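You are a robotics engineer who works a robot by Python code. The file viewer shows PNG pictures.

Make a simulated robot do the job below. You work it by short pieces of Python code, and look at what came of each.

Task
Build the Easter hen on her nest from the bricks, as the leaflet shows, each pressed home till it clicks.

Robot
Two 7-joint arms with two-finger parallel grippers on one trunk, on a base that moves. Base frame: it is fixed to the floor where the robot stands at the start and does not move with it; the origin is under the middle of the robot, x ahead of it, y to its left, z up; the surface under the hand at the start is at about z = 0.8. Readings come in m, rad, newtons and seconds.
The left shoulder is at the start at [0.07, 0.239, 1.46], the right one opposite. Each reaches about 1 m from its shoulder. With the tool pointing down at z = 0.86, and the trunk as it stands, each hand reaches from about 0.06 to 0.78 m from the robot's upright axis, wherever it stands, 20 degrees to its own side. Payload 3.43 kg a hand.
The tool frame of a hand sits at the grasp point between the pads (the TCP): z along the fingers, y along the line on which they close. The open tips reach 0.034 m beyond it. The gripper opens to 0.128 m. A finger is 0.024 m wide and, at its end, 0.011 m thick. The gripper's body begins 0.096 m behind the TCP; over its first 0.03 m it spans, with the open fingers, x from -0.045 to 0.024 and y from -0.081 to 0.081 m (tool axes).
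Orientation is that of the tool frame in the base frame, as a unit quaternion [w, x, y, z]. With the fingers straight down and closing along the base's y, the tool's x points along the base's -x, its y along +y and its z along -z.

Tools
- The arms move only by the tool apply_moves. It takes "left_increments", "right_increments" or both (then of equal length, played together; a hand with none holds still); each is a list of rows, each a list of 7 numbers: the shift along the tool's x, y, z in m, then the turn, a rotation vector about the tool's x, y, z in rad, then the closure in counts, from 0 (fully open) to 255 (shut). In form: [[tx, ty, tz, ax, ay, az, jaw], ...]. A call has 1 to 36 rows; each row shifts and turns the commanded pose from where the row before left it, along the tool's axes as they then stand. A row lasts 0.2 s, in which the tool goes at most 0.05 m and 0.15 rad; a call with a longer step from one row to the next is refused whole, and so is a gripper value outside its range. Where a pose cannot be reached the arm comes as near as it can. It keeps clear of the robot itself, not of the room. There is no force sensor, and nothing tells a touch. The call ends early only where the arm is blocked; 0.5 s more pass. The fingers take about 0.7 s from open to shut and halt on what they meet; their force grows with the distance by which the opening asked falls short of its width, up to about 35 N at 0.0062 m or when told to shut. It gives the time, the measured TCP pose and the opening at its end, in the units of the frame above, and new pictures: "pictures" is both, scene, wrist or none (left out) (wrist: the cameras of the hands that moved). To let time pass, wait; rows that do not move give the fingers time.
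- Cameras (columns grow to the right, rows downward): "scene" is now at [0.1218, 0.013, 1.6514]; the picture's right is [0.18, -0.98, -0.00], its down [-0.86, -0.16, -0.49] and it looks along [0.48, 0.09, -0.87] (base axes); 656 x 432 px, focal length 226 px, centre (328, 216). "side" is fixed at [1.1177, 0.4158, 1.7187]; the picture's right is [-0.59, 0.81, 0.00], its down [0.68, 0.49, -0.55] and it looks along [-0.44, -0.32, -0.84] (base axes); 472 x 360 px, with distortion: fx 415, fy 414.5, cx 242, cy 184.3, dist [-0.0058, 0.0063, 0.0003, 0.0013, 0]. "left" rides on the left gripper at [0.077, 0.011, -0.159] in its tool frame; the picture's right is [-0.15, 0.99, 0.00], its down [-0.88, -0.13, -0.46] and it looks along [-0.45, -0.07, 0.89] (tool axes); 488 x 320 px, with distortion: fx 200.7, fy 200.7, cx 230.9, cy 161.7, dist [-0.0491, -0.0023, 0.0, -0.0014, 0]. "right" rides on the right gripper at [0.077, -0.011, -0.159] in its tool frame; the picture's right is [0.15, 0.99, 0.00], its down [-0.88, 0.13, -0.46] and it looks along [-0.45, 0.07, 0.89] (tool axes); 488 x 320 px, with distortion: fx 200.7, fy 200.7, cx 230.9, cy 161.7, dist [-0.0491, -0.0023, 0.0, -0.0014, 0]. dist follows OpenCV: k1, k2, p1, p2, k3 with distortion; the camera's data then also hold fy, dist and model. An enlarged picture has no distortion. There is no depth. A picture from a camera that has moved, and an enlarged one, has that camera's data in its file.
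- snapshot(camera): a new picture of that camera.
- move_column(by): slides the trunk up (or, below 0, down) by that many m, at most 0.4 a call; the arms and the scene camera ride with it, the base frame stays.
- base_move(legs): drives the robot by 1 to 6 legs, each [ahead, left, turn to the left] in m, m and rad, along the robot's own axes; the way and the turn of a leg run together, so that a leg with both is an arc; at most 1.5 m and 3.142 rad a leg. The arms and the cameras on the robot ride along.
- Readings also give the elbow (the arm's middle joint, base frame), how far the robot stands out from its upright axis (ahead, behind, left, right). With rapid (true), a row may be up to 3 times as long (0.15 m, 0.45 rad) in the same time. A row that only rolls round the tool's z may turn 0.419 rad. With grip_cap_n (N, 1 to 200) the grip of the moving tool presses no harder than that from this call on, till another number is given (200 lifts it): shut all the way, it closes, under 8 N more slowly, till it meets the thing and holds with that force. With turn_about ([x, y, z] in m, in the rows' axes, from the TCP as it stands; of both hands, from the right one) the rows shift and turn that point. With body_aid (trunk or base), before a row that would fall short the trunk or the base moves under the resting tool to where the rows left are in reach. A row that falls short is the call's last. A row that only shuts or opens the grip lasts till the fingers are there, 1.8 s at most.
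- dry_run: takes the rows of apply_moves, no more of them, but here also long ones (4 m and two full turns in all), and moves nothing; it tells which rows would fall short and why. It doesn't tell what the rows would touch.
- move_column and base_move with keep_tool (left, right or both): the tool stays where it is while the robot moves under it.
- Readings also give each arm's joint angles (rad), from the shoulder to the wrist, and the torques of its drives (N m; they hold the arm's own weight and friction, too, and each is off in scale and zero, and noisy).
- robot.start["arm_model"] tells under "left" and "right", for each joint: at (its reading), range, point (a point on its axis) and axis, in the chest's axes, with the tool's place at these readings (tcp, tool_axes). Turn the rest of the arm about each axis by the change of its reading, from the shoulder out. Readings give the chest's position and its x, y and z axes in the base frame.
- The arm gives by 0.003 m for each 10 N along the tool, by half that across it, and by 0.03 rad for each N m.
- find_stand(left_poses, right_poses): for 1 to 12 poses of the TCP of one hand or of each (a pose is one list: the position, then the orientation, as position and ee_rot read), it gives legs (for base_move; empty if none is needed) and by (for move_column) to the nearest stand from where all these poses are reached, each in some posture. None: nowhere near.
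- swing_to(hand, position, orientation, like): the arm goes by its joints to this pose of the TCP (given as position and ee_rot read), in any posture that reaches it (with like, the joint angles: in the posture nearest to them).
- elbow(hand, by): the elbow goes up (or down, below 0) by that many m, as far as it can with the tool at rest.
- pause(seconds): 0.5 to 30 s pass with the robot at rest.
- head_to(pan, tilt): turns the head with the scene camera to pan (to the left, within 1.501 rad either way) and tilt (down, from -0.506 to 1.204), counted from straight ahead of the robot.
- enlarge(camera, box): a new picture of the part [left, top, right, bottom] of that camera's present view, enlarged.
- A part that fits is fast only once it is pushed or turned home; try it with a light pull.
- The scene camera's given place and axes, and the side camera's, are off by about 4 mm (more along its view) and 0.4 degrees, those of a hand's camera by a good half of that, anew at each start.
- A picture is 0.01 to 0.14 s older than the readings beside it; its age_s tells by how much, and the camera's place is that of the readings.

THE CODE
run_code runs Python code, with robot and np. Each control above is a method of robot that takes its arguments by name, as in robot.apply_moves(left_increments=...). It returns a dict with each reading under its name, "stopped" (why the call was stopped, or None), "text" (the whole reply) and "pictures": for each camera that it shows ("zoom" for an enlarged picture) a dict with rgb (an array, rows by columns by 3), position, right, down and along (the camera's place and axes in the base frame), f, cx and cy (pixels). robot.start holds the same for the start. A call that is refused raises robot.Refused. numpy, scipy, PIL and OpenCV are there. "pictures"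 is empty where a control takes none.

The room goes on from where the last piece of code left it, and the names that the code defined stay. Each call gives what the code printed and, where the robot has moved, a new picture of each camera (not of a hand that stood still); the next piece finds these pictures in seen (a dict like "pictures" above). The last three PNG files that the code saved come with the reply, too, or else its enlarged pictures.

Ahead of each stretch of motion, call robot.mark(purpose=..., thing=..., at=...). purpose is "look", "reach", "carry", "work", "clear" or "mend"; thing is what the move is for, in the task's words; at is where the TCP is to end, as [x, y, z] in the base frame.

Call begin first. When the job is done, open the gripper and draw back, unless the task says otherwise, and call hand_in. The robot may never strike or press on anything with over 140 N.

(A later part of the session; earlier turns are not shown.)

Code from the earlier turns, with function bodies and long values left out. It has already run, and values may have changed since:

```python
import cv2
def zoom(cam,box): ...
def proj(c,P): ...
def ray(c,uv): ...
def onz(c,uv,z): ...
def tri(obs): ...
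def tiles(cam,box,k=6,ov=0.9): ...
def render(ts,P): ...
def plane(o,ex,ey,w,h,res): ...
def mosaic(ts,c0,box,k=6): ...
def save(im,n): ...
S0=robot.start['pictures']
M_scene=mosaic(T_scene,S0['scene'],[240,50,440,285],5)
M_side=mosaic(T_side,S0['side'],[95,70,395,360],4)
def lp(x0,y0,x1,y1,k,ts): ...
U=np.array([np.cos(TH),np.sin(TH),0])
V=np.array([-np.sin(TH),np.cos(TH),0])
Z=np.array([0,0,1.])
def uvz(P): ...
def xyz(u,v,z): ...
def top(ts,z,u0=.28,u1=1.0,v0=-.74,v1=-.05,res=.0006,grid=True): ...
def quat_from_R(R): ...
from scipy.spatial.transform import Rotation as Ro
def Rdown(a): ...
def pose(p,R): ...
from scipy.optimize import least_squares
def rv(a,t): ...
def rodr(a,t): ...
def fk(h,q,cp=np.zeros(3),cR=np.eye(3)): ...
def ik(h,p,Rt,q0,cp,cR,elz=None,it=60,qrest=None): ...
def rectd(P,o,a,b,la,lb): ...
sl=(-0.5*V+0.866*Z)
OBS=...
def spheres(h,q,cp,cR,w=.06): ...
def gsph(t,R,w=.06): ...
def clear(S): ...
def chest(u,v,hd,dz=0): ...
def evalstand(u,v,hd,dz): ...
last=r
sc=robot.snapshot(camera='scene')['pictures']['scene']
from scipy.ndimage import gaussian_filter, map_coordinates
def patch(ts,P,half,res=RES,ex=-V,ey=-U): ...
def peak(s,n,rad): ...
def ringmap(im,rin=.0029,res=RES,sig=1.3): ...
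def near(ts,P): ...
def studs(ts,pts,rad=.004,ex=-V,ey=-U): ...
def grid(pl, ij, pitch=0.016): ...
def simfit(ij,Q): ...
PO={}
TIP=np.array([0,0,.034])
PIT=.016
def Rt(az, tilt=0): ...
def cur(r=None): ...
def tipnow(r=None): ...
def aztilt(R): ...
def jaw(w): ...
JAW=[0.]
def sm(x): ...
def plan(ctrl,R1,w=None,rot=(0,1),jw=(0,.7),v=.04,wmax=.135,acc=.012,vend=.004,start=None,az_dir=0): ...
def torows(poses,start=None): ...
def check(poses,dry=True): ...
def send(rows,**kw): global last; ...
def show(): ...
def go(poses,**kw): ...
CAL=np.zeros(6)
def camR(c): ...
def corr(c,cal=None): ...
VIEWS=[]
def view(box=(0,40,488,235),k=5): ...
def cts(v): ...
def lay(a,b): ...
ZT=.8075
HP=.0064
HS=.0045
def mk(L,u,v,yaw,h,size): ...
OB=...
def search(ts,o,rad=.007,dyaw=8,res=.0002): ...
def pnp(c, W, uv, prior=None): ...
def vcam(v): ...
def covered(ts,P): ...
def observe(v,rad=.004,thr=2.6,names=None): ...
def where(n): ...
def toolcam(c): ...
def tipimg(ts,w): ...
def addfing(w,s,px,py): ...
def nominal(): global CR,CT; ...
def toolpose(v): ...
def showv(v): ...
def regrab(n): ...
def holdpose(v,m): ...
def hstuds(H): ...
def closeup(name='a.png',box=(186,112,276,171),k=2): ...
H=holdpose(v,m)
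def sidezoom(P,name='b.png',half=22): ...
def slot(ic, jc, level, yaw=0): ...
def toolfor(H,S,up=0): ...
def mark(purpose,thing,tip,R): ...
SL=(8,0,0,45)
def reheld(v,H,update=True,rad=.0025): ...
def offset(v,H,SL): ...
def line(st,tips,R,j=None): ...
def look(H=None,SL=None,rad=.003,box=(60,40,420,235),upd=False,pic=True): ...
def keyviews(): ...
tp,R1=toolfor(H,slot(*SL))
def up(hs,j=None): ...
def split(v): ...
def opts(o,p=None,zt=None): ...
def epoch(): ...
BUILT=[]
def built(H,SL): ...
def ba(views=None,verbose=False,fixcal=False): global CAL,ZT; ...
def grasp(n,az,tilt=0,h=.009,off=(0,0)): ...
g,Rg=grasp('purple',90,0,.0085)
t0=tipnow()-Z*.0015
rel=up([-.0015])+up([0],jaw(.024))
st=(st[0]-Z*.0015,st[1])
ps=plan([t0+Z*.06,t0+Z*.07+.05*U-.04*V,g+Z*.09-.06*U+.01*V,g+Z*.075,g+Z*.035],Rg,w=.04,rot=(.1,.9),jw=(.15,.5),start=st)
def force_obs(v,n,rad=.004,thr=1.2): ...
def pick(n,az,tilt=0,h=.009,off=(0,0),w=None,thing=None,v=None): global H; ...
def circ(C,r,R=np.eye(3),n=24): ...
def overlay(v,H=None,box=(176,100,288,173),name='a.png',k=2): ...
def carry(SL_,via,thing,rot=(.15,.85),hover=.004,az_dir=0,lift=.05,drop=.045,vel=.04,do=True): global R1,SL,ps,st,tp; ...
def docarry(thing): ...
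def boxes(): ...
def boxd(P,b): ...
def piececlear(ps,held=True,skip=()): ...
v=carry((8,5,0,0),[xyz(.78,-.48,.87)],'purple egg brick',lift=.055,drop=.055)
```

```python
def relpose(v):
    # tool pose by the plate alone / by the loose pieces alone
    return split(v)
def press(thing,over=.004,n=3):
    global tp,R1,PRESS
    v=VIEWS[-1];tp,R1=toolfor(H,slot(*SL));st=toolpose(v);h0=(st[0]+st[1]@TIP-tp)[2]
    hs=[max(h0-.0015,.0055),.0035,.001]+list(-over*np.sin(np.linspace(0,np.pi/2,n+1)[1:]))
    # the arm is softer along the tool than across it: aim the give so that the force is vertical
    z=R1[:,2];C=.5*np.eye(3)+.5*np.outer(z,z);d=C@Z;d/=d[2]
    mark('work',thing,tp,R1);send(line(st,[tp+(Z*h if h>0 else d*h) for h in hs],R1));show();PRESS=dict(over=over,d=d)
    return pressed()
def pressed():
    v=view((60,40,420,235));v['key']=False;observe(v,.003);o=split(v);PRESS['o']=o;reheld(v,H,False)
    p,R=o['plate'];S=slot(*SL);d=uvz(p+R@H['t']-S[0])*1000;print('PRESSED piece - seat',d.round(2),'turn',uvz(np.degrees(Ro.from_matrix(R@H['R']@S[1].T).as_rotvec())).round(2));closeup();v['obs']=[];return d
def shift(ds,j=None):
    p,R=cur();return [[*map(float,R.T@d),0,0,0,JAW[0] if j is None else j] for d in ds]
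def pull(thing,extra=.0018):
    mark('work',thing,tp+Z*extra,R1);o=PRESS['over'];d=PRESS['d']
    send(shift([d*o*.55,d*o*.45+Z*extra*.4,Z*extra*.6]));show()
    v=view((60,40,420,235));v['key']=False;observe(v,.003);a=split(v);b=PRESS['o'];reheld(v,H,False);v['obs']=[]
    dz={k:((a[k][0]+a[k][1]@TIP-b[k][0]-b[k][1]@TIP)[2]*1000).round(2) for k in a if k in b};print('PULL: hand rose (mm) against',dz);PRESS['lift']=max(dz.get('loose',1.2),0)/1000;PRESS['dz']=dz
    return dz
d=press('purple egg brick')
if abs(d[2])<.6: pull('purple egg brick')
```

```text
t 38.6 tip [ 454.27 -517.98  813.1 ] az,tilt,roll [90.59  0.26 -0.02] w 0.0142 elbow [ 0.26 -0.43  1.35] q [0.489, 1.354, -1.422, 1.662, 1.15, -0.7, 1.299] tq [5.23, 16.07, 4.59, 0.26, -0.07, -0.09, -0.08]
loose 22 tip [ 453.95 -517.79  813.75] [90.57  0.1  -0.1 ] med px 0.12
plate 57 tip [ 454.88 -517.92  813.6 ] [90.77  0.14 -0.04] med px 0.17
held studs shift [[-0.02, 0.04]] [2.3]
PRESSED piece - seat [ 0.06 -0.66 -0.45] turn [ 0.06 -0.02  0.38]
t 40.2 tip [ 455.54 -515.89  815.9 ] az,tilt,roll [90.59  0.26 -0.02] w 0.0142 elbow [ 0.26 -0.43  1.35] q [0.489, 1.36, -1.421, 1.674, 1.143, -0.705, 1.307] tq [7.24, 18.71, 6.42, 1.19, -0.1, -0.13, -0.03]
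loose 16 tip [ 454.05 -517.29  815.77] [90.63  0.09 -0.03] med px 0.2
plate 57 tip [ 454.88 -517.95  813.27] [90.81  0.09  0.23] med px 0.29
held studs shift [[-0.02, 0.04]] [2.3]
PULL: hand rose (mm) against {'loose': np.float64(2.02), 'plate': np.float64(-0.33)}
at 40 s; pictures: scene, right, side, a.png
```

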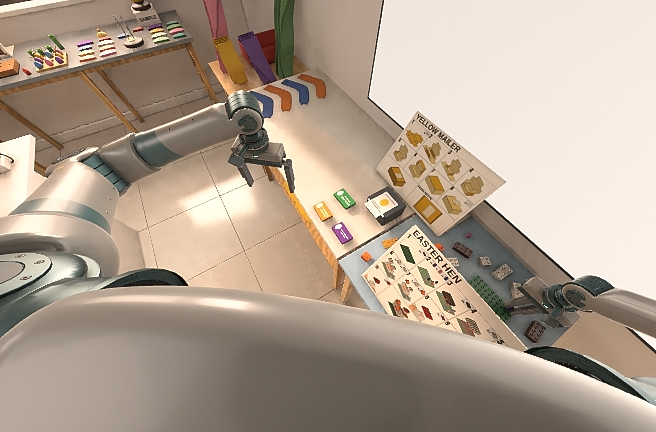

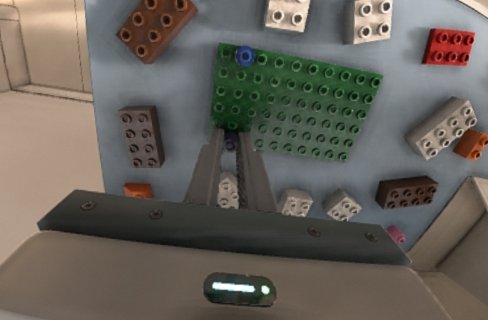

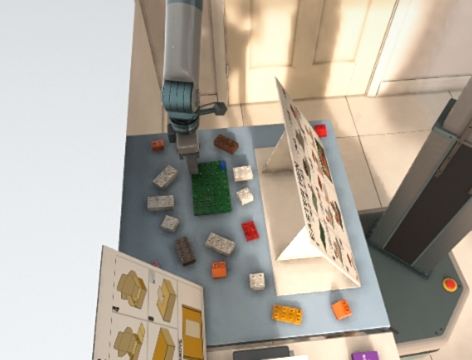

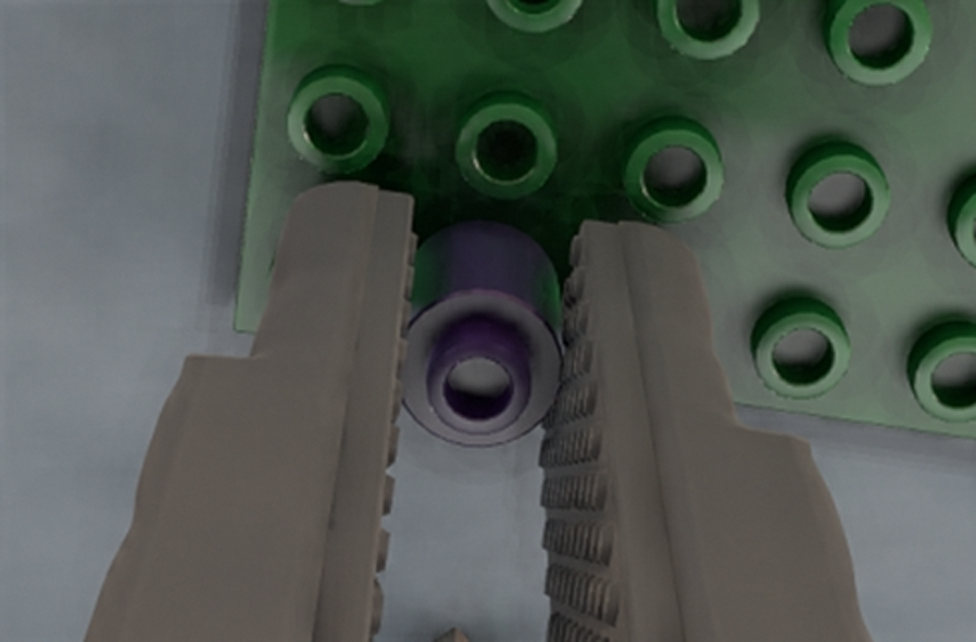

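```python
OBS['mail']=(xyz(.768,-.512,.803),U,sl,.425,.307)
def nextp(n,az,tilt,h,wrel,wopen,via=[],off=(0,0),lift=.06,drop=.075,hov=.035,rot=(.12,.9),jw=(.2,.6),az_dir=0,vel=.04):
    global rel,ps,st,g,Rg,t0,NX
    dn=PRESS['lift']+.0002
    if 'loose' in PRESS['o']: p,R=PRESS['o']['loose']
    else: p,R=PRESS['o']['plate']
    st=(p,R);t0=p+R@TIP
    rel=shift([-Z*dn])+shift([Z*0],jaw(wrel));j=JAW[0];JAW[0]=jaw(wrel)
    g,Rg=grasp(n,az,tilt,h,off);NX=dict(n=n,az=az,tilt=tilt,h=h,off=off)
    ps=plan([t0+Z*lift*.4,t0+Z*lift]+via+[g+Z*drop,g+Z*hov],Rg,w=wopen,rot=rot,jw=jw,start=st,az_dir=az_dir,v=vel);JAW[0]=j
    BUILT.append((H['name'],SL,H['size'],H['h']));check(ps,False);piececlear([(p,R,jaw(wrel))]+ps+[(g-Rg@TIP,Rg,jaw(wopen))],False);BUILT.pop()
def donext(old,new,key=False):
    mark('clear',old,t0+Z*.04,st[1]);send(rel);epoch();built(H,SL)
    mark('reach',new,g,Rg);send(torows(ps,st));show()
    v=view((0,20,488,235));v['key']=key;observe(v,.004);force_obs(v,NX['n'],thr=1.6);ba();showv(v);print(NX['n'],where(NX['n']));return v
nextp('pink',180,10,.0095,.024,.04)
```

```text
rows 17 clear {'hen': (0.116, 1, 51), 'mail': (0.035, 16, 31), 'wall': (0.034, 16, 27)} q [ 0.84  0.97 -1.38  1.25  1.39 -0.9  -0.48] elbow [ 0.42 -0.47  1.28]
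near (mm,row): {('fing', 'plate'): (3.8, 0.0), ('fing', 'built purple_g8'): (3.1, 1.25)}
at 40 s; pictures: none, as the robot has not moved
```

```python
def edgepts(c,cols,r0):
    im=c['rgb'].astype(float).sum(2);out=[]
    for x,(a,b) in zip(cols,r0):
        s=im[a:b,x];out.append((x,a+int(np.argmax(s[:-2]-s[2:]))+1))
    return out
a=edgepts(S0['scene'],[380,400,480,510],[(100,170),(120,180),(235,262),(260,290)]);b=edgepts(sc,[520,560,600,640],[(190,250),(220,280),(260,310),(290,340)]);print(a,b)
def vz(c,pts):
    return [(uvz(c['position'])[1:],uvz(ray(c,p))[1:]) for p in pts]
for (p,d) in vz(S0['scene'],a)+vz(sc,b):print(p.round(3),[round(float(p[1]+(vv-p[0])*d[1]/d[0]),3) for vv in(-.70,-.74,-.78,-.82)])
c=S0['side'];im=c['rgb'].astype(float).sum(2)
for y in(20,100,200):
    x=100+int(np.argmax(im[y,100:150]-im[y,102:152]))+1;p,d=vz(c,[(x,y)])[0];print('side',x,y,[round(float(p[1]+(vv-p[0])*d[1]/d[0]),3) for vv in(-.70,-.74,-.78,-.82)])
z=zoom('right',[340,150,488,247]);save(z['rgb'],'a.png')
z=zoom('side',[60,100,200,207]);save(cv2.resize(z['rgb'],None,fx=2,fy=2),'b.png')
z=zoom('scene',[480,200,656,316]);save(z['rgb'],'c.png')
```

```text
[(380, 143), (400, 163), (480, 242), (510, 272)] [(520, 231), (560, 266), (600, 302), (640, 337)]
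[-0.074  1.651] [0.919, 0.872, 0.825, 0.778]
[-0.074  1.651] [0.914, 0.867, 0.82, 0.773]
[-0.074  1.651] [0.904, 0.857, 0.809, 0.761]
[-0.074  1.651] [0.9, 0.852, 0.804, 0.756]
[0.061 1.65 ] [0.926, 0.887, 0.849, 0.811]
[0.061 1.65 ] [0.923, 0.885, 0.847, 0.809]
[0.061 1.65 ] [0.918, 0.88, 0.841, 0.803]
[0.061 1.65 ] [0.917, 0.878, 0.839, 0.801]
side 133 20 [0.74, 0.579, 0.417, 0.255]
side 128 100 [0.77, 0.613, 0.456, 0.299]
side 121 200 [0.803, 0.651, 0.5, 0.348]
at 40 s; pictures: a.png, b.png, c.png
```

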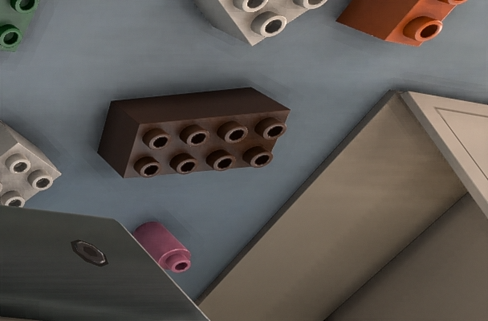

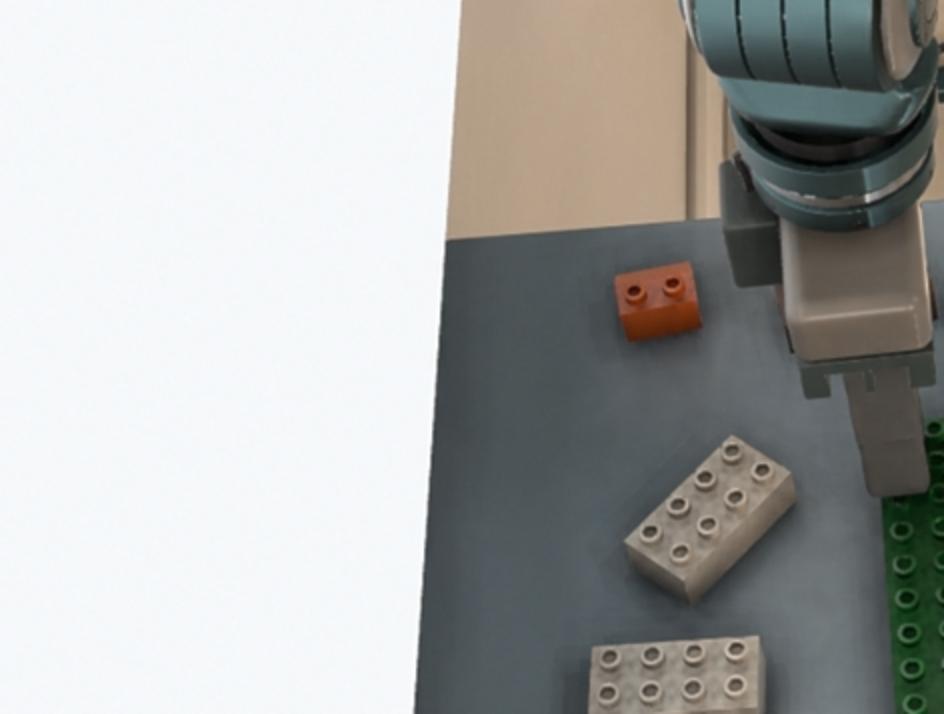

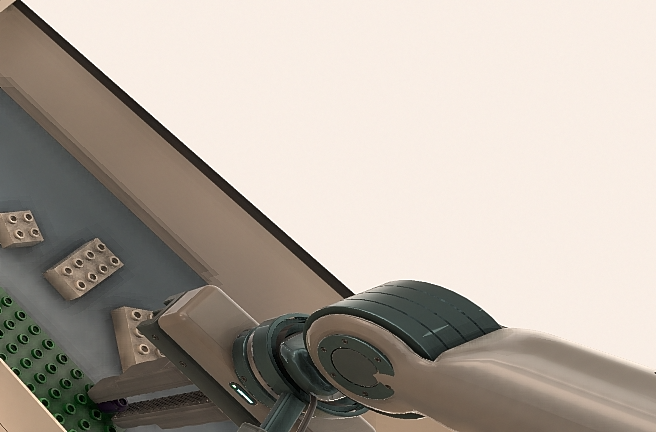

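```python
def edge_hi(c,pts,dirn,half=25):
    im=cv2.GaussianBlur(c['rgb'].astype(np.float32).sum(2),(0,0),.8);out=[]
    for p in pts:
        s=np.arange(-half,half,.25);P=np.array(p,float)+s[:,None]*np.array(dirn,float);val=map_coordinates(im,[P[:,1],P[:,0]],order=1,mode='nearest')
        i=np.argmax(val[:-4]-val[4:])+2;out.append(P[i])
    return np.array(out)
def fixc(name,c):
    c0,ij,Q=PO[name];pl=OB['plate1'];x=pnp(c0,opts(pl)[ij[:,0]*6+ij[:,1]],proj(c0,Q));return corr(c,x)
cs=fixc('side',S0['side']);c0=fixc('sc0',S0['scene']);c1=fixc('sc1',sc);cr=corr(S0['right'],CAL+VIEWS[0]['d'])
E=[(cs,edge_hi(cs,[(133,10),(131,50),(128,100),(125,150),(121,200),(119,235)],(1,0),8)),
   (c0,edge_hi(c0,[(380,143),(400,163),(480,242),(510,272)],(0,1),8)),(c1,edge_hi(c1,[(520,231),(560,266),(600,302),(640,337),(385,113)],(0,1),8)),
   (cr,edge_hi(cr,[(10,72),(30,92),(60,124),(85,151)],(1,0),14))]
def f(x):
    P0=xyz(.5,x[0],x[1]);d=U*np.cos(x[2])+V*np.sin(x[2]);r=[]
    for c,pts in E:
        n=np.cross(d,P0-c['position']);n/=np.linalg.norm(n);r+=list(ray(c,pts)@n*c['f'])
    return r
s=least_squares(f,[-.68,.93,-.02]);print(s.x,np.round(s.fun,1))
print('mailer top',uvz(tri([(fixc('sc0',M_scene),(604,243)),(fixc('side',M_side),(31,701))])[0]).round(4))
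print('hen TR',uvz(tri([(fixc('sc0',M_scene),(494,756)),(fixc('side',M_side),(720,26))])[0]).round(4),'TL',uvz(tri([(fixc('sc0',M_scene),(200,368)),(fixc('side',M_side),(860,695))])[0]).round(4))
print('table NR',uvz(onz(fixc('sc0',M_scene),(921,795),.799)).round(4),'FR',uvz(onz(fixc('sc0',M_scene),(612,470),.799)).round(4))
a=tiles('right',[380,150,488,260],6);A=mosaic(a,corr(robot.snapshot(camera='right')['pictures']['right'],np.zeros(6)),[380,150,500,260],7);save(A['rgb'],'a.png')
save(cv2.resize(S0['right']['rgb'],None,fx=2.5,fy=2.5,interpolation=cv2.INTER_CUBIC),'b.png')
z=zoom('scene',[330,20,440,130]);save(z['rgb'],'c.png')
```

```text
[-0.64637965  0.97039592 -0.01959729] [ 0.3  0.1 -0.4  0.   0.4 -0.2 -0.6 -0.5 -0.  -0.4  0.2  0.6  0.5  0.4 -0.1 -0.   0.  -0.2  0.1]
mailer top [ 0.7727 -0.6574  1.0655]
hen TR [ 0.3981 -0.2958  1.0669] TL [ 0.8154 -0.3035  1.0677]
table NR [ 0.2997 -0.7026  0.799 ] FR [ 0.767  -0.7125  0.799 ]
at 40 s; pictures: a.png, b.png, c.png
```

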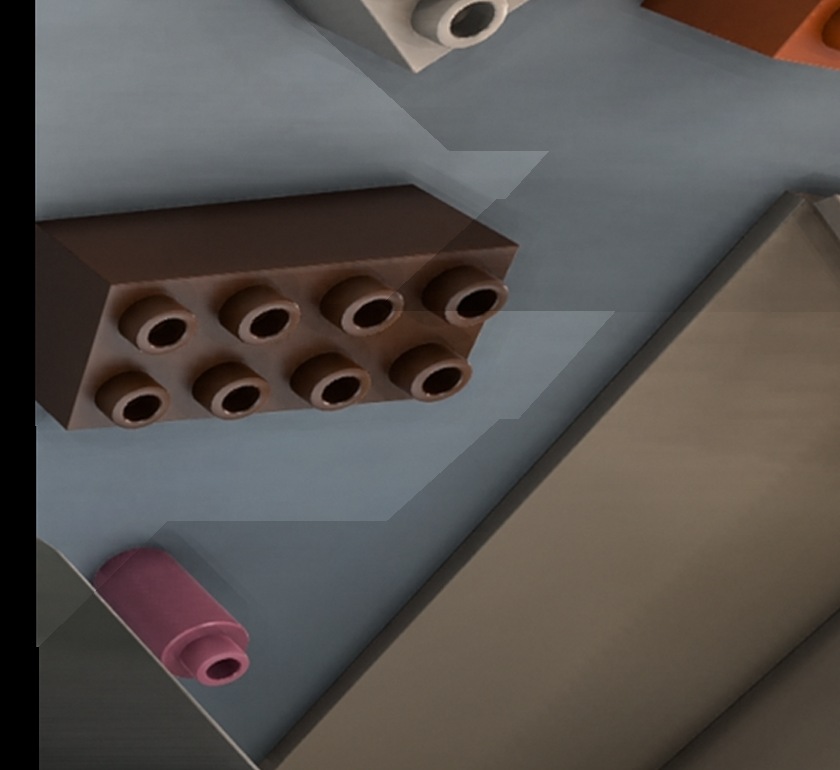

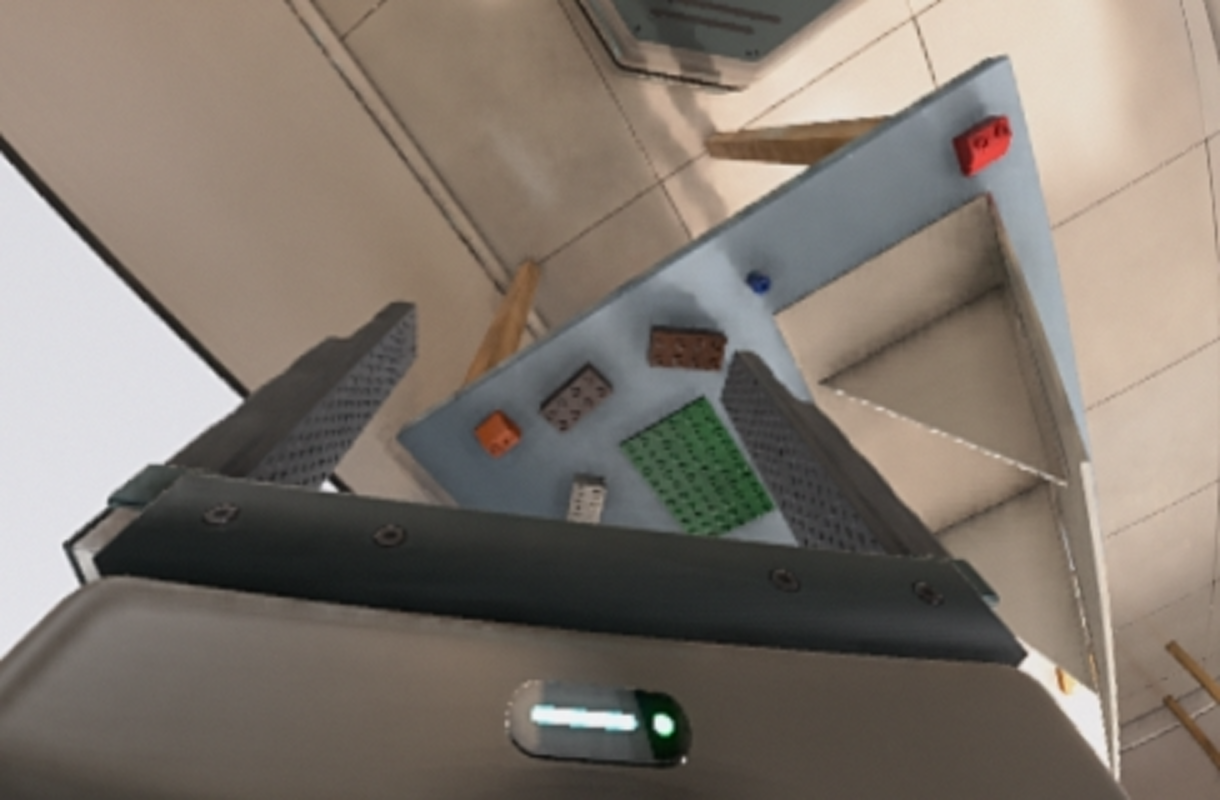

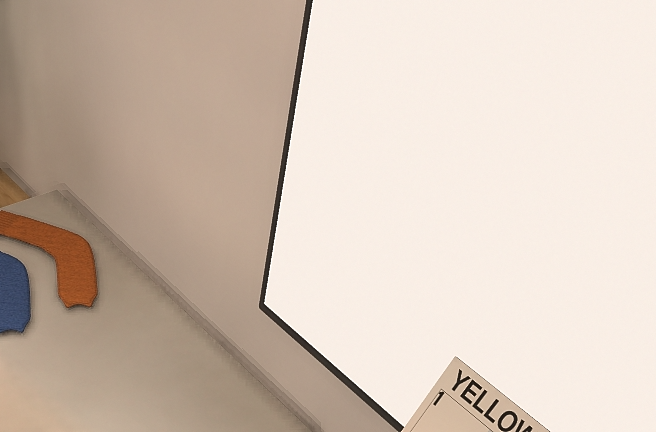

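```python
Ur=U*np.cos(-.0196)+V*np.sin(-.0196);Vr=np.cross(Z,Ur)
OBS['pane']=(xyz(.5,-.644,.945)-Ur*1.0,Ur,Z,2.5,1.2);OBS['paneB']=(xyz(.5,-.644,.945)-Ur*1.0,Ur,-Vr,2.5,.07);OBS['wall']=(xyz(.5,-.705,0)-Ur*2,Ur,Z,5,2.2)
OBS['hen']=(xyz(.397,-.153,.803),Ur,(-0.49*Vr+0.872*Z),.422,.304)
def boxpts(x,y,z,st=.012):
    ax=[np.linspace(a,b,int(np.ceil((b-a)/st))+1) for a,b in(x,y,z)];G=np.stack(np.meshgrid(*ax,indexing='ij'),-1);m=np.zeros(G.shape[:3],bool)
    m[0]=m[-1]=True;m[:,0]=m[:,-1]=True;m[:,:,0]=m[:,:,-1]=True;return G[m]
HANDP=np.vstack([boxpts((-.026,.024),(-.068,.068),(-.16,-.096)),boxpts((-.047,-.02),(-.02,.02),(-.155,-.096)),boxpts((.055,.1),(-.033,.011),(-.185,-.145))])
def gsph(t,R,w=.06):
    G=[np.c_[HANDP,np.zeros(len(HANDP))],np.array([(0,0,z,.038) for z in(-.2,-.18,-.16)])]
    for s in(-1,1):
        a=boxpts((-.015,.015),(w/2,w/2+.017),(-.125,0),.017);b=boxpts((-.012,.012),(w/2,w/2+.011),(0,.034));a=np.vstack([a,b])*[1,s,1];G.append(np.c_[a,np.zeros(len(a))])
    G=np.vstack(G);return np.c_[t+G[:,:3]@R.T,G[:,3]]
def tryg(n,azs,tilts,h=.01,w=.04,off=(0,0),ups=(0,.035)):
    cp=np.array(last['chest position']);cR=np.array(last['chest axes']).T
    for az in azs:
        for t in tilts:
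            g,R=grasp(n,az,t,h,off);c={};q=np.array(last['right_joint angles'])
            for u_ in ups:
                q,e=ik('right',g+Z*u_-R@TIP,R,q,cp,cR)
                for k,d in clear(spheres('right',q,cp,cR,w)).items():c[k]=min(c.get(k,9),d)
            print(n,'az',round(aztilt(R)[0]),'tilt',t,{k:round(d*1000) for k,d in c.items() if d<.08},'err',round(e,4),'q',q.round(1))
tryg('pink',[105,120,135],[20,25,30,35])
tryg('brC',[106],[0,10,15],w=.08);tryg('brB',[189,9,99],[0],w=.08);tryg('wA',[47],[15,20,25],w=.08);tryg('wB',[87],[15,20,25],w=.05);tryg('w22B',[63],[10,15,20],w=.05)
```

```text
pink az 105 tilt 20 {'mail': 5, 'wall': 68, 'pane': 21, 'paneB': 21} err 0.0 q [ 0.7  1.  -1.3  1.5  0.7 -1.   1.4]
pink az 105 tilt 25 {'mail': 13, 'wall': 68, 'pane': 33, 'paneB': 33} err 0.0 q [ 0.7  1.  -1.3  1.6  0.6 -1.   1.5]
pink az 105 tilt 30 {'mail': 21, 'wall': 69, 'pane': 44, 'paneB': 44} err 0.0 q [ 0.7  1.  -1.3  1.6  0.4 -1.   1.6]
pink az 105 tilt 35 {'mail': 27, 'wall': 69, 'pane': 55, 'paneB': 55} err 0.0 q [ 0.6  1.  -1.3  1.6  0.3 -1.   1.7]
pink az 120 tilt 20 {'mail': 19, 'wall': 62, 'pane': 8, 'paneB': 10} err 0.0 q [ 0.7  1.  -1.4  1.5  0.8 -0.9  1.1]
pink az 120 tilt 25 {'mail': 27, 'wall': 62, 'pane': 18, 'paneB': 19} err 0.0 q [ 0.7  1.  -1.4  1.6  0.6 -0.8  1.2]
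pink az 120 tilt 30 {'mail': 34, 'wall': 62, 'pane': 28, 'paneB': 29} err 0.0 q [ 0.7  1.  -1.4  1.6  0.5 -0.8  1.3]
pink az 120 tilt 35 {'mail': 36, 'wall': 63, 'pane': 37, 'paneB': 40} err 0.0 q [ 0.6  1.  -1.3  1.6  0.3 -0.8  1.5]
pink az 135 tilt 20 {'mail': 34, 'wall': 52, 'pane': 0, 'paneB': 2} err 0.0 q [ 0.8  1.  -1.4  1.5  0.9 -0.7  0.7]
pink az 135 tilt 25 {'mail': 39, 'wall': 57, 'pane': 1, 'paneB': 3} err 0.0 q [ 0.7  1.1 -1.4  1.5  0.8 -0.7  0.9]
pink az 135 tilt 30 {'mail': 41, 'wall': 58, 'pane': 7, 'paneB': 10} err 0.0 q [ 0.7  1.1 -1.4  1.6  0.6 -0.6  1. ]
pink az 135 tilt 35 {'mail': 43, 'wall': 58, 'pane': 14, 'paneB': 19} err 0.0 q [ 0.6  1.1 -1.4  1.6  0.4 -0.6  1.2]
brC az 106 tilt 0 {'mail': 23, 'pane': 40, 'paneB': 46} err 0.0 q [ 0.8  1.  -1.3  1.5  1.2 -1.1  1.1]
brC az 106 tilt 10 {'mail': 25, 'pane': 68, 'paneB': 68} err 0.0 q [ 0.7  1.  -1.4  1.6  0.9 -1.1  1.3]
brC az 106 tilt 15 {'mail': 25, 'pane': 79, 'paneB': 79} err 0.0 q [ 0.7  1.  -1.4  1.7  0.7 -1.   1.4]
brB az 189 tilt 0 {'pane': 40, 'paneB': 41} err 0.0 q [ 0.5  1.5 -1.6  1.6  1.4 -0.6 -0.7]
brB az 9 tilt 0 {'pane': 40, 'paneB': 40} err 0.0 q [ 0.3  1.5 -1.4  1.6  1.3 -0.6  2.5]
brB az 99 tilt 0 {'pane': 56, 'paneB': 62} err 0.0 q [ 0.4  1.5 -1.5  1.6  1.3 -0.6  0.9]
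wA az 47 tilt 15 {'wall': 70, 'pane': 13, 'paneB': 13} err 0.0 q [ 0.5  1.3 -1.3  1.6  0.9 -1.   2.2]
wA az 47 tilt 20 {'wall': 70, 'pane': 21, 'paneB': 22} err 0.0 q [ 0.5  1.2 -1.3  1.7  0.8 -1.1  2.3]
wA az 47 tilt 25 {'wall': 71, 'pane': 30, 'paneB': 30} err 0.0 q [ 0.5  1.2 -1.3  1.7  0.7 -1.2  2.4]
wB az 87 tilt 15 {'pane': 26, 'paneB': 27} err 0.0 q [ 0.6  1.2 -1.3  1.6  0.8 -0.9  1.6]
wB az 87 tilt 20 {'pane': 39, 'paneB': 39} err 0.0 q [ 0.6  1.2 -1.3  1.7  0.7 -0.9  1.7]
wB az 87 tilt 25 {'pane': 51, 'paneB': 51} err 0.0 q [ 0.5  1.2 -1.3  1.7  0.5 -1.   1.8]
w22B az 63 tilt 10 {'mail': 78, 'pane': 30, 'paneB': 30} err 0.0 q [ 0.7  1.1 -1.3  1.6  0.9 -1.1  1.9]
w22B az 63 tilt 15 {'mail': 74, 'pane': 40, 'paneB': 40} err 0.0 q [ 0.7  1.1 -1.3  1.6  0.8 -1.2  2. ]
w22B az 63 tilt 20 {'mail': 71, 'pane': 50, 'paneB': 51} err 0.0 q [ 0.6  1.  -1.3  1.7  0.7 -1.2  2.1]
at 40 s; pictures: none, as the robot has not moved
```

```python
def xh(az): a=np.radians(az);return np.array([np.cos(a),np.sin(a)])
nextp('pink',114,28,.0115,.024,.036,via=[xyz(.66,-.56,.875)],off=-.004*xh(114),drop=.06,hov=.03,rot=(.1,.8))
```

```text
rows 13 clear {'hen': (0.084, 6, 539), 'mail': (0.031, 11, 639), 'wall': (0.062, 12, 608), 'pane': (0.028, 12, 30), 'paneB': (0.035, 11, 561)} q [ 0.68  1.   -1.35  1.57  0.5  -0.87  1.38] elbow [ 0.38 -0.45  1.26]
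near (mm,row): {('fing', 'plate'): (3.8, 0.0), ('fing', 'built purple_g8'): (3.1, 1.25), ('fing', 'pink'): (7.4, 13.75)}
at 40 s; pictures: none, as the robot has not moved
```

```python
v=donext('purple egg brick','pink egg brick',key=True)
overlay(v,None,(150,80,320,191))
```

```text
t 43.8 tip [ 716.83 -623.45  842.85] az,tilt,roll [114.16  27.88  -0.04] w 0.0364 elbow [ 0.38 -0.45  1.26] q [0.672, 1.009, -1.339, 1.593, 0.497, -0.885, 1.386] tq [13.16, 12.28, 8.11, 2.27, -0.6, 0.05, -0.07]
pink [3.9] [[0.8, 0.8]]
 view 12 19 plate 0 med 0.35 bad 0 d [ 0.18  0.5  -0.31 -0.3  -0.47  0.71]
 CAL [ 1.05  1.04 -0.28 -3.1  -1.46 -1.71] ZT 0.80968 hscale 0.0042 plate ([510.63, -477.02], 0.32)
by camera: tip [ 717.56 -623.62  842.85] az,tilt,roll [114.14  27.89   0.02]
pink ([715.41, -621.85], 0.0)
at 44 s; pictures: scene, right, side, a.png
```

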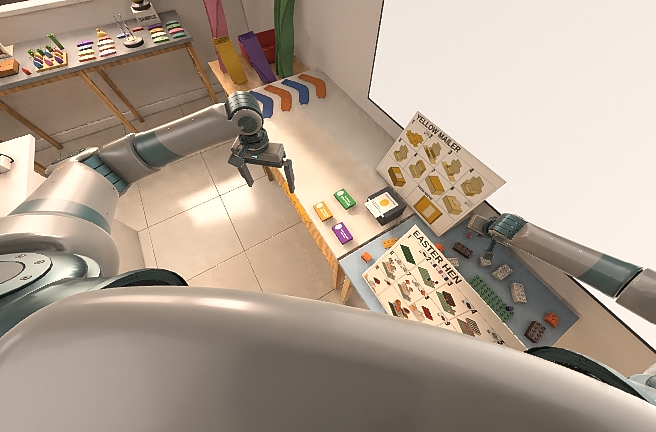

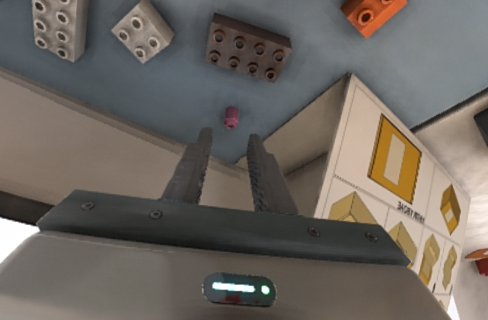

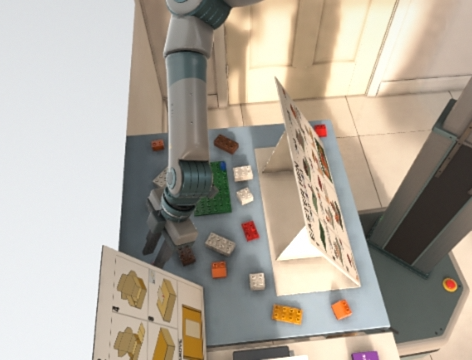

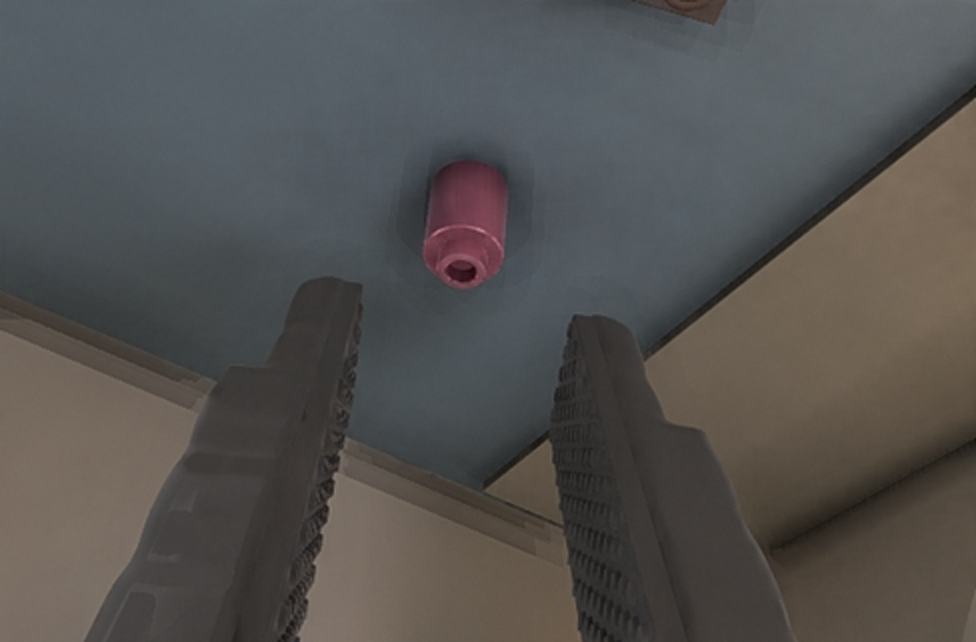

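```python
def pick(thing,w=None):
    global H
    n=NX['n'];v=VIEWS[-1];g,Rg=grasp(n,NX['az'],NX['tilt'],NX['h'],NX['off']);st=toolpose(v);t0=st[0]+st[1]@TIP
    ps=plan([np.r_[g[:2],(g[2]+t0[2])/2],g],Rg,w=w,start=st,v=.012,acc=.005,rot=(0,.6),vend=.003)
    mark('reach',thing,g,Rg);send(torows(ps,st)+[[0,0,0,0,0,0,255.]]);show();print('wanted',(uvz(g)*1000).round(2))
    print('before',where(n));m=regrab(n);v=view((0,20,488,235));v['key']=False;observe(v,.004);force_obs(v,m);ba();showv(v);H=holdpose(v,m);print('after',where(m));overlay(v,H,name='b.png');return v
v=pick('pink egg brick',w=.03)
carry((9,2,0,106),[xyz(.66,-.55,.875),xyz(.50,-.49,.88)],'pink egg brick',lift=.055,drop=.055,rot=(.2,.85),do=False)
```

```text
t 45.7 tip [ 716.78 -624.78  809.65] az,tilt,roll [114.13  28.26  -0.08] w 0.0143 elbow [ 0.39 -0.45  1.24] q [0.634, 0.958, -1.333, 1.497, 0.456, -0.826, 1.393] tq [13.47, 12.39, 7.59, 2.49, -0.57, -0.06, -0.03]
wanted [ 717.04 -625.5   810.28]
before ([715.41, -621.85], 0.0)
pink_g13 [2.9] [[-0.5, -0.0]]
 view 13 21 plate 0 med 0.31 bad 0 d [-0.2  -0.12  0.7  -0.25  0.06  0.86]
 CAL [ 1.07  0.94 -0.14 -3.17 -1.36 -1.74] ZT 0.80962 hscale 0.0043 plate ([510.63, -477.02], 0.32)
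by camera: tip [ 716.68 -626.24  809.05] az,tilt,roll [114.13  28.27  -0.08]
in hand: bottom centre [ 9.15  0.01 40.81] yaw rel 111.56
after ([714.7, -621.83], 0.0)
rows 21 clear {'hen': (0.103, 4, 22), 'mail': (0.028, 0, 114), 'wall': (0.069, 0, 608), 'pane': (0.019, 17, 519), 'paneB': (0.028, 0, 30)} q [ 0.69  1.39 -1.83  1.42  2.57 -0.58 -2.3 ] elbow [ 0.26 -0.43  1.37]
to [220.5  28.3  -0.1] [ 442.26 -466.28  823.95]
near (mm,row): {('piece', 'plate'): (4.0, 20.0), ('fing', 'plate'): (8.7, 20.0)}
at 46 s; pictures: scene, right, side, b.png
```

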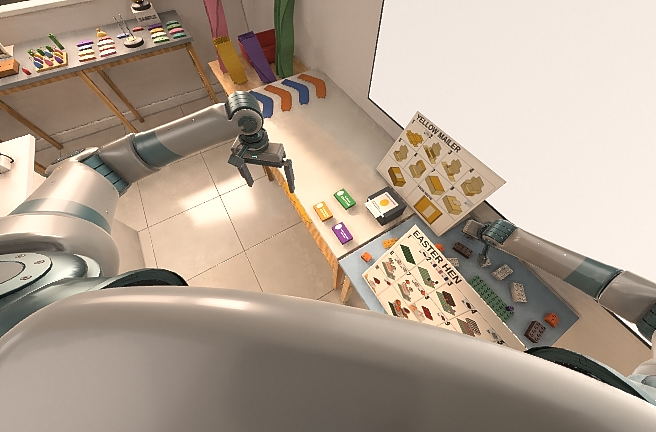

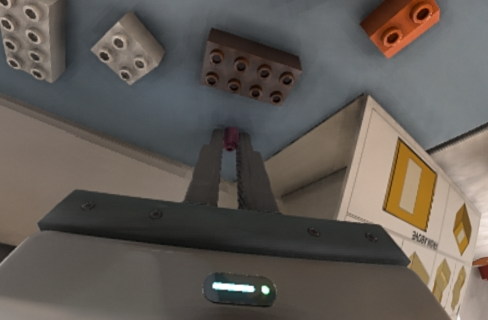

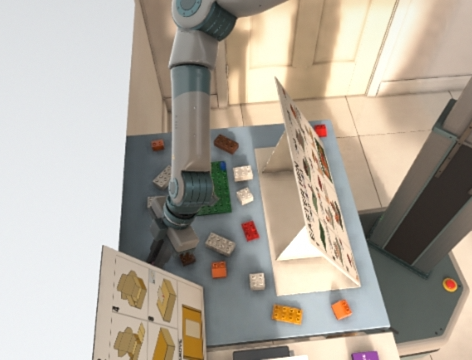

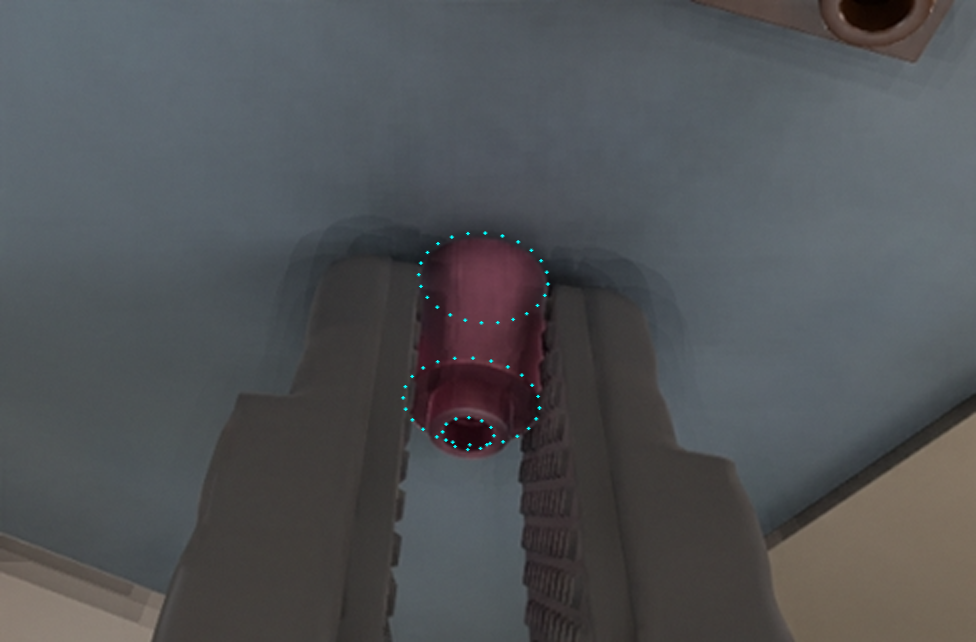

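```python
v=carry((9,2,0,66.5),[xyz(.66,-.55,.875),xyz(.50,-.485,.885)],'pink egg brick',lift=.055,drop=.06,rot=(.2,.8))
```

```text
rows 17 clear {'hen': (0.094, 5, 22), 'mail': (0.028, 0, 114), 'wall': (0.069, 0, 608), 'pane': (0.028, 0, 30), 'paneB': (0.028, 0, 30)} q [-0.29  1.44 -0.88  1.62  2.83 -0.19 -2.04] elbow [ 0.21 -0.39  1.37]
to [181.   28.3  -0.1] [ 443.42 -469.34  823.95]
near (mm,row): {('fing', 'built blue_g3'): (2.6, 16.0), ('piece', 'plate'): (4.0, 16.0), ('fing', 'plate'): (8.6, 16.0)}
t 51.9 tip [ 444.3  -468.89  823.04] az,tilt,roll [180.47  28.2    0.1 ] w 0.0142 elbow [ 0.16 -0.23  1.24] q [-0.733, 0.892, 0.241, 1.62, 1.51, -0.806, -1.215] tq [-2.69, 15.31, 7.05, 3.6, 0.26, 0.14, -0.02]
 view 14 68 plate 24 med 0.55 bad 1 d [-0.13 -0.75  0.3   0.21  0.29  1.37]
 CAL [ 1.06  0.95 -0.41 -3.26 -1.52 -1.68] ZT 0.80994 hscale 0.0038 plate ([510.51, -476.66], 0.18)
by camera: tip [ 444.43 -468.2   822.88] az,tilt,roll [180.52  28.35   0.08]
held studs shift [[0.11, -0.05]] [4.2]
piece - seat (u,v,z mm) [1.12 0.66 7.1 ] turn about u,v,z [ 0.16 -0.07 -0.29]
at 52 s; pictures: scene, right, side, a.png
```

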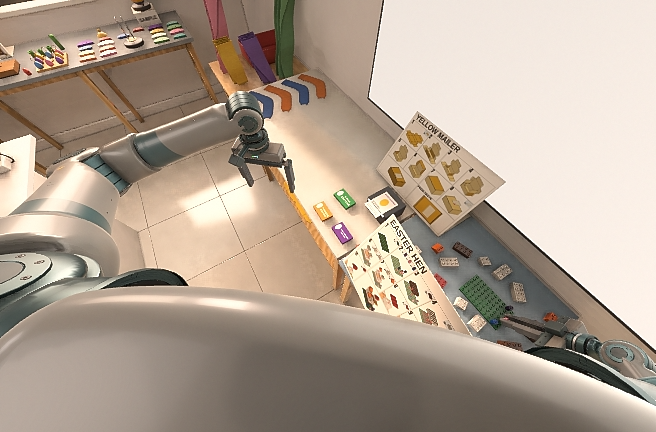

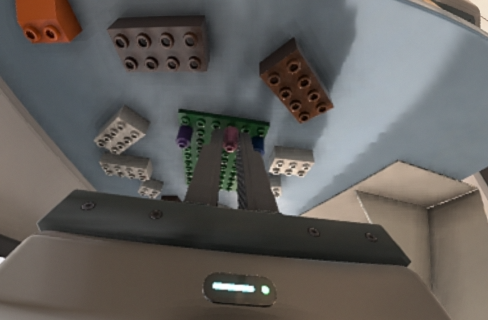

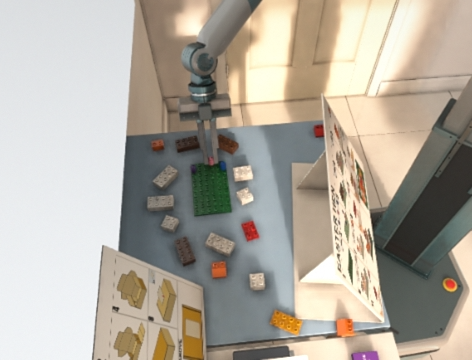

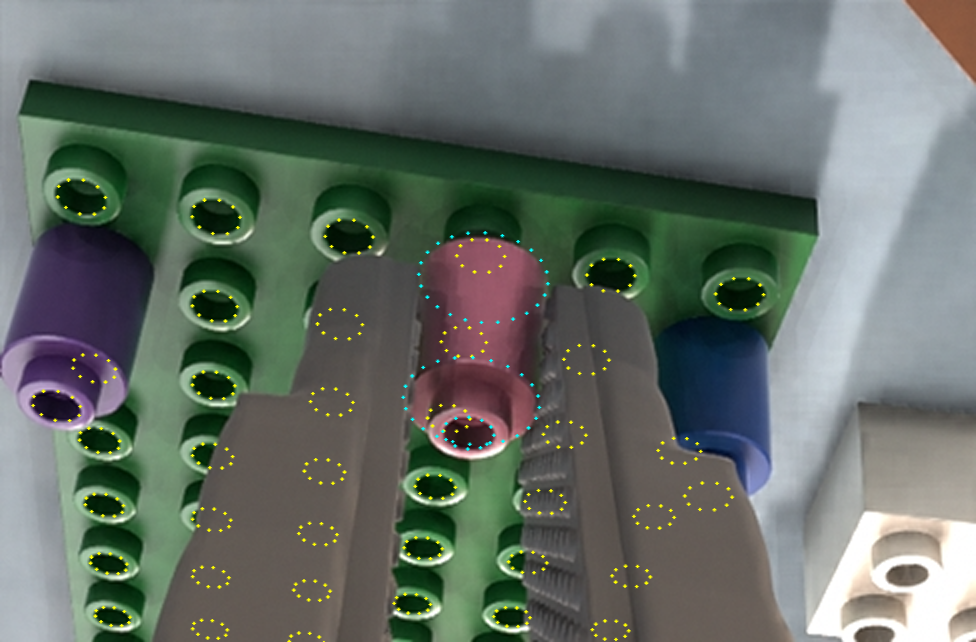

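```python
print(last['text'])
sd=robot.snapshot(camera='side')['pictures']['side'];sc2=robot.snapshot(camera='scene')['pictures']['scene']
T3=tiles('side',[150,80,400,350]);M3=mosaic(T3,sd,[150,80,400,350],4);save(M3['rgb'],'a.png')
T4=tiles('scene',[325,200,580,360]);M4=mosaic(T4,sc2,[325,200,580,360],5);save(M4['rgb'],'b.png')
vv=view((240,0,488,250));vv['key']=False;vv['d']=v['d'];VIEWS.pop();M5=mosaic(vcam(vv),corr(robot.snapshot(camera='right')['pictures']['right'],CAL+v['d']),[240,0,520,250],4);save(M5['rgb'],'c.png')
```

```text
t: 51.9
left_position: [0.8697, 0.7856, 1.0896]
left_ee_rot: [-0.001, 0.0, 1.0, 0.0]
left_width: 0.1278
left_joint angles: [0.904, 0.855, -1.058, 2.033, 1.183, -1.733, 1.035]
left_joint torques: [22.65, 8.93, 6.86, 2.34, -0.11, 0.07, -0.06]
left_elbow: [0.672, 1.0587, 1.2852]
right_position: [0.6331, -0.051, 0.853]
right_ee_rot: [0.226, -0.359, 0.901, 0.091]
right_width: 0.0142
right_joint angles: [-0.733, 0.892, 0.241, 1.62, 1.51, -0.806, -1.215]
right_joint torques: [-2.69, 15.31, 7.05, 3.6, 0.26, 0.14, -0.02]
right_elbow: [0.2703, -0.0617, 1.2421]
right joints allow a turn about the tool's z of: [5.061, -1.745]
trunk travel left (down, up): [-0.939, 0.001]
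robot x, y, heading: [0.3533, 0.5157, -0.0]
stands out: [0.57, 0.299, 0.625, 0.704]
chest position: [0.3553, 0.5132, 1.4571]
chest axes: [[1.0, -0.0004, -0.0018], [0.0004, 1.0, 0.0007], [0.0018, -0.0007, 1.0]]
head pan, tilt: [0.185, 1.054]
at 52 s; pictures: a.png, b.png, c.png
```

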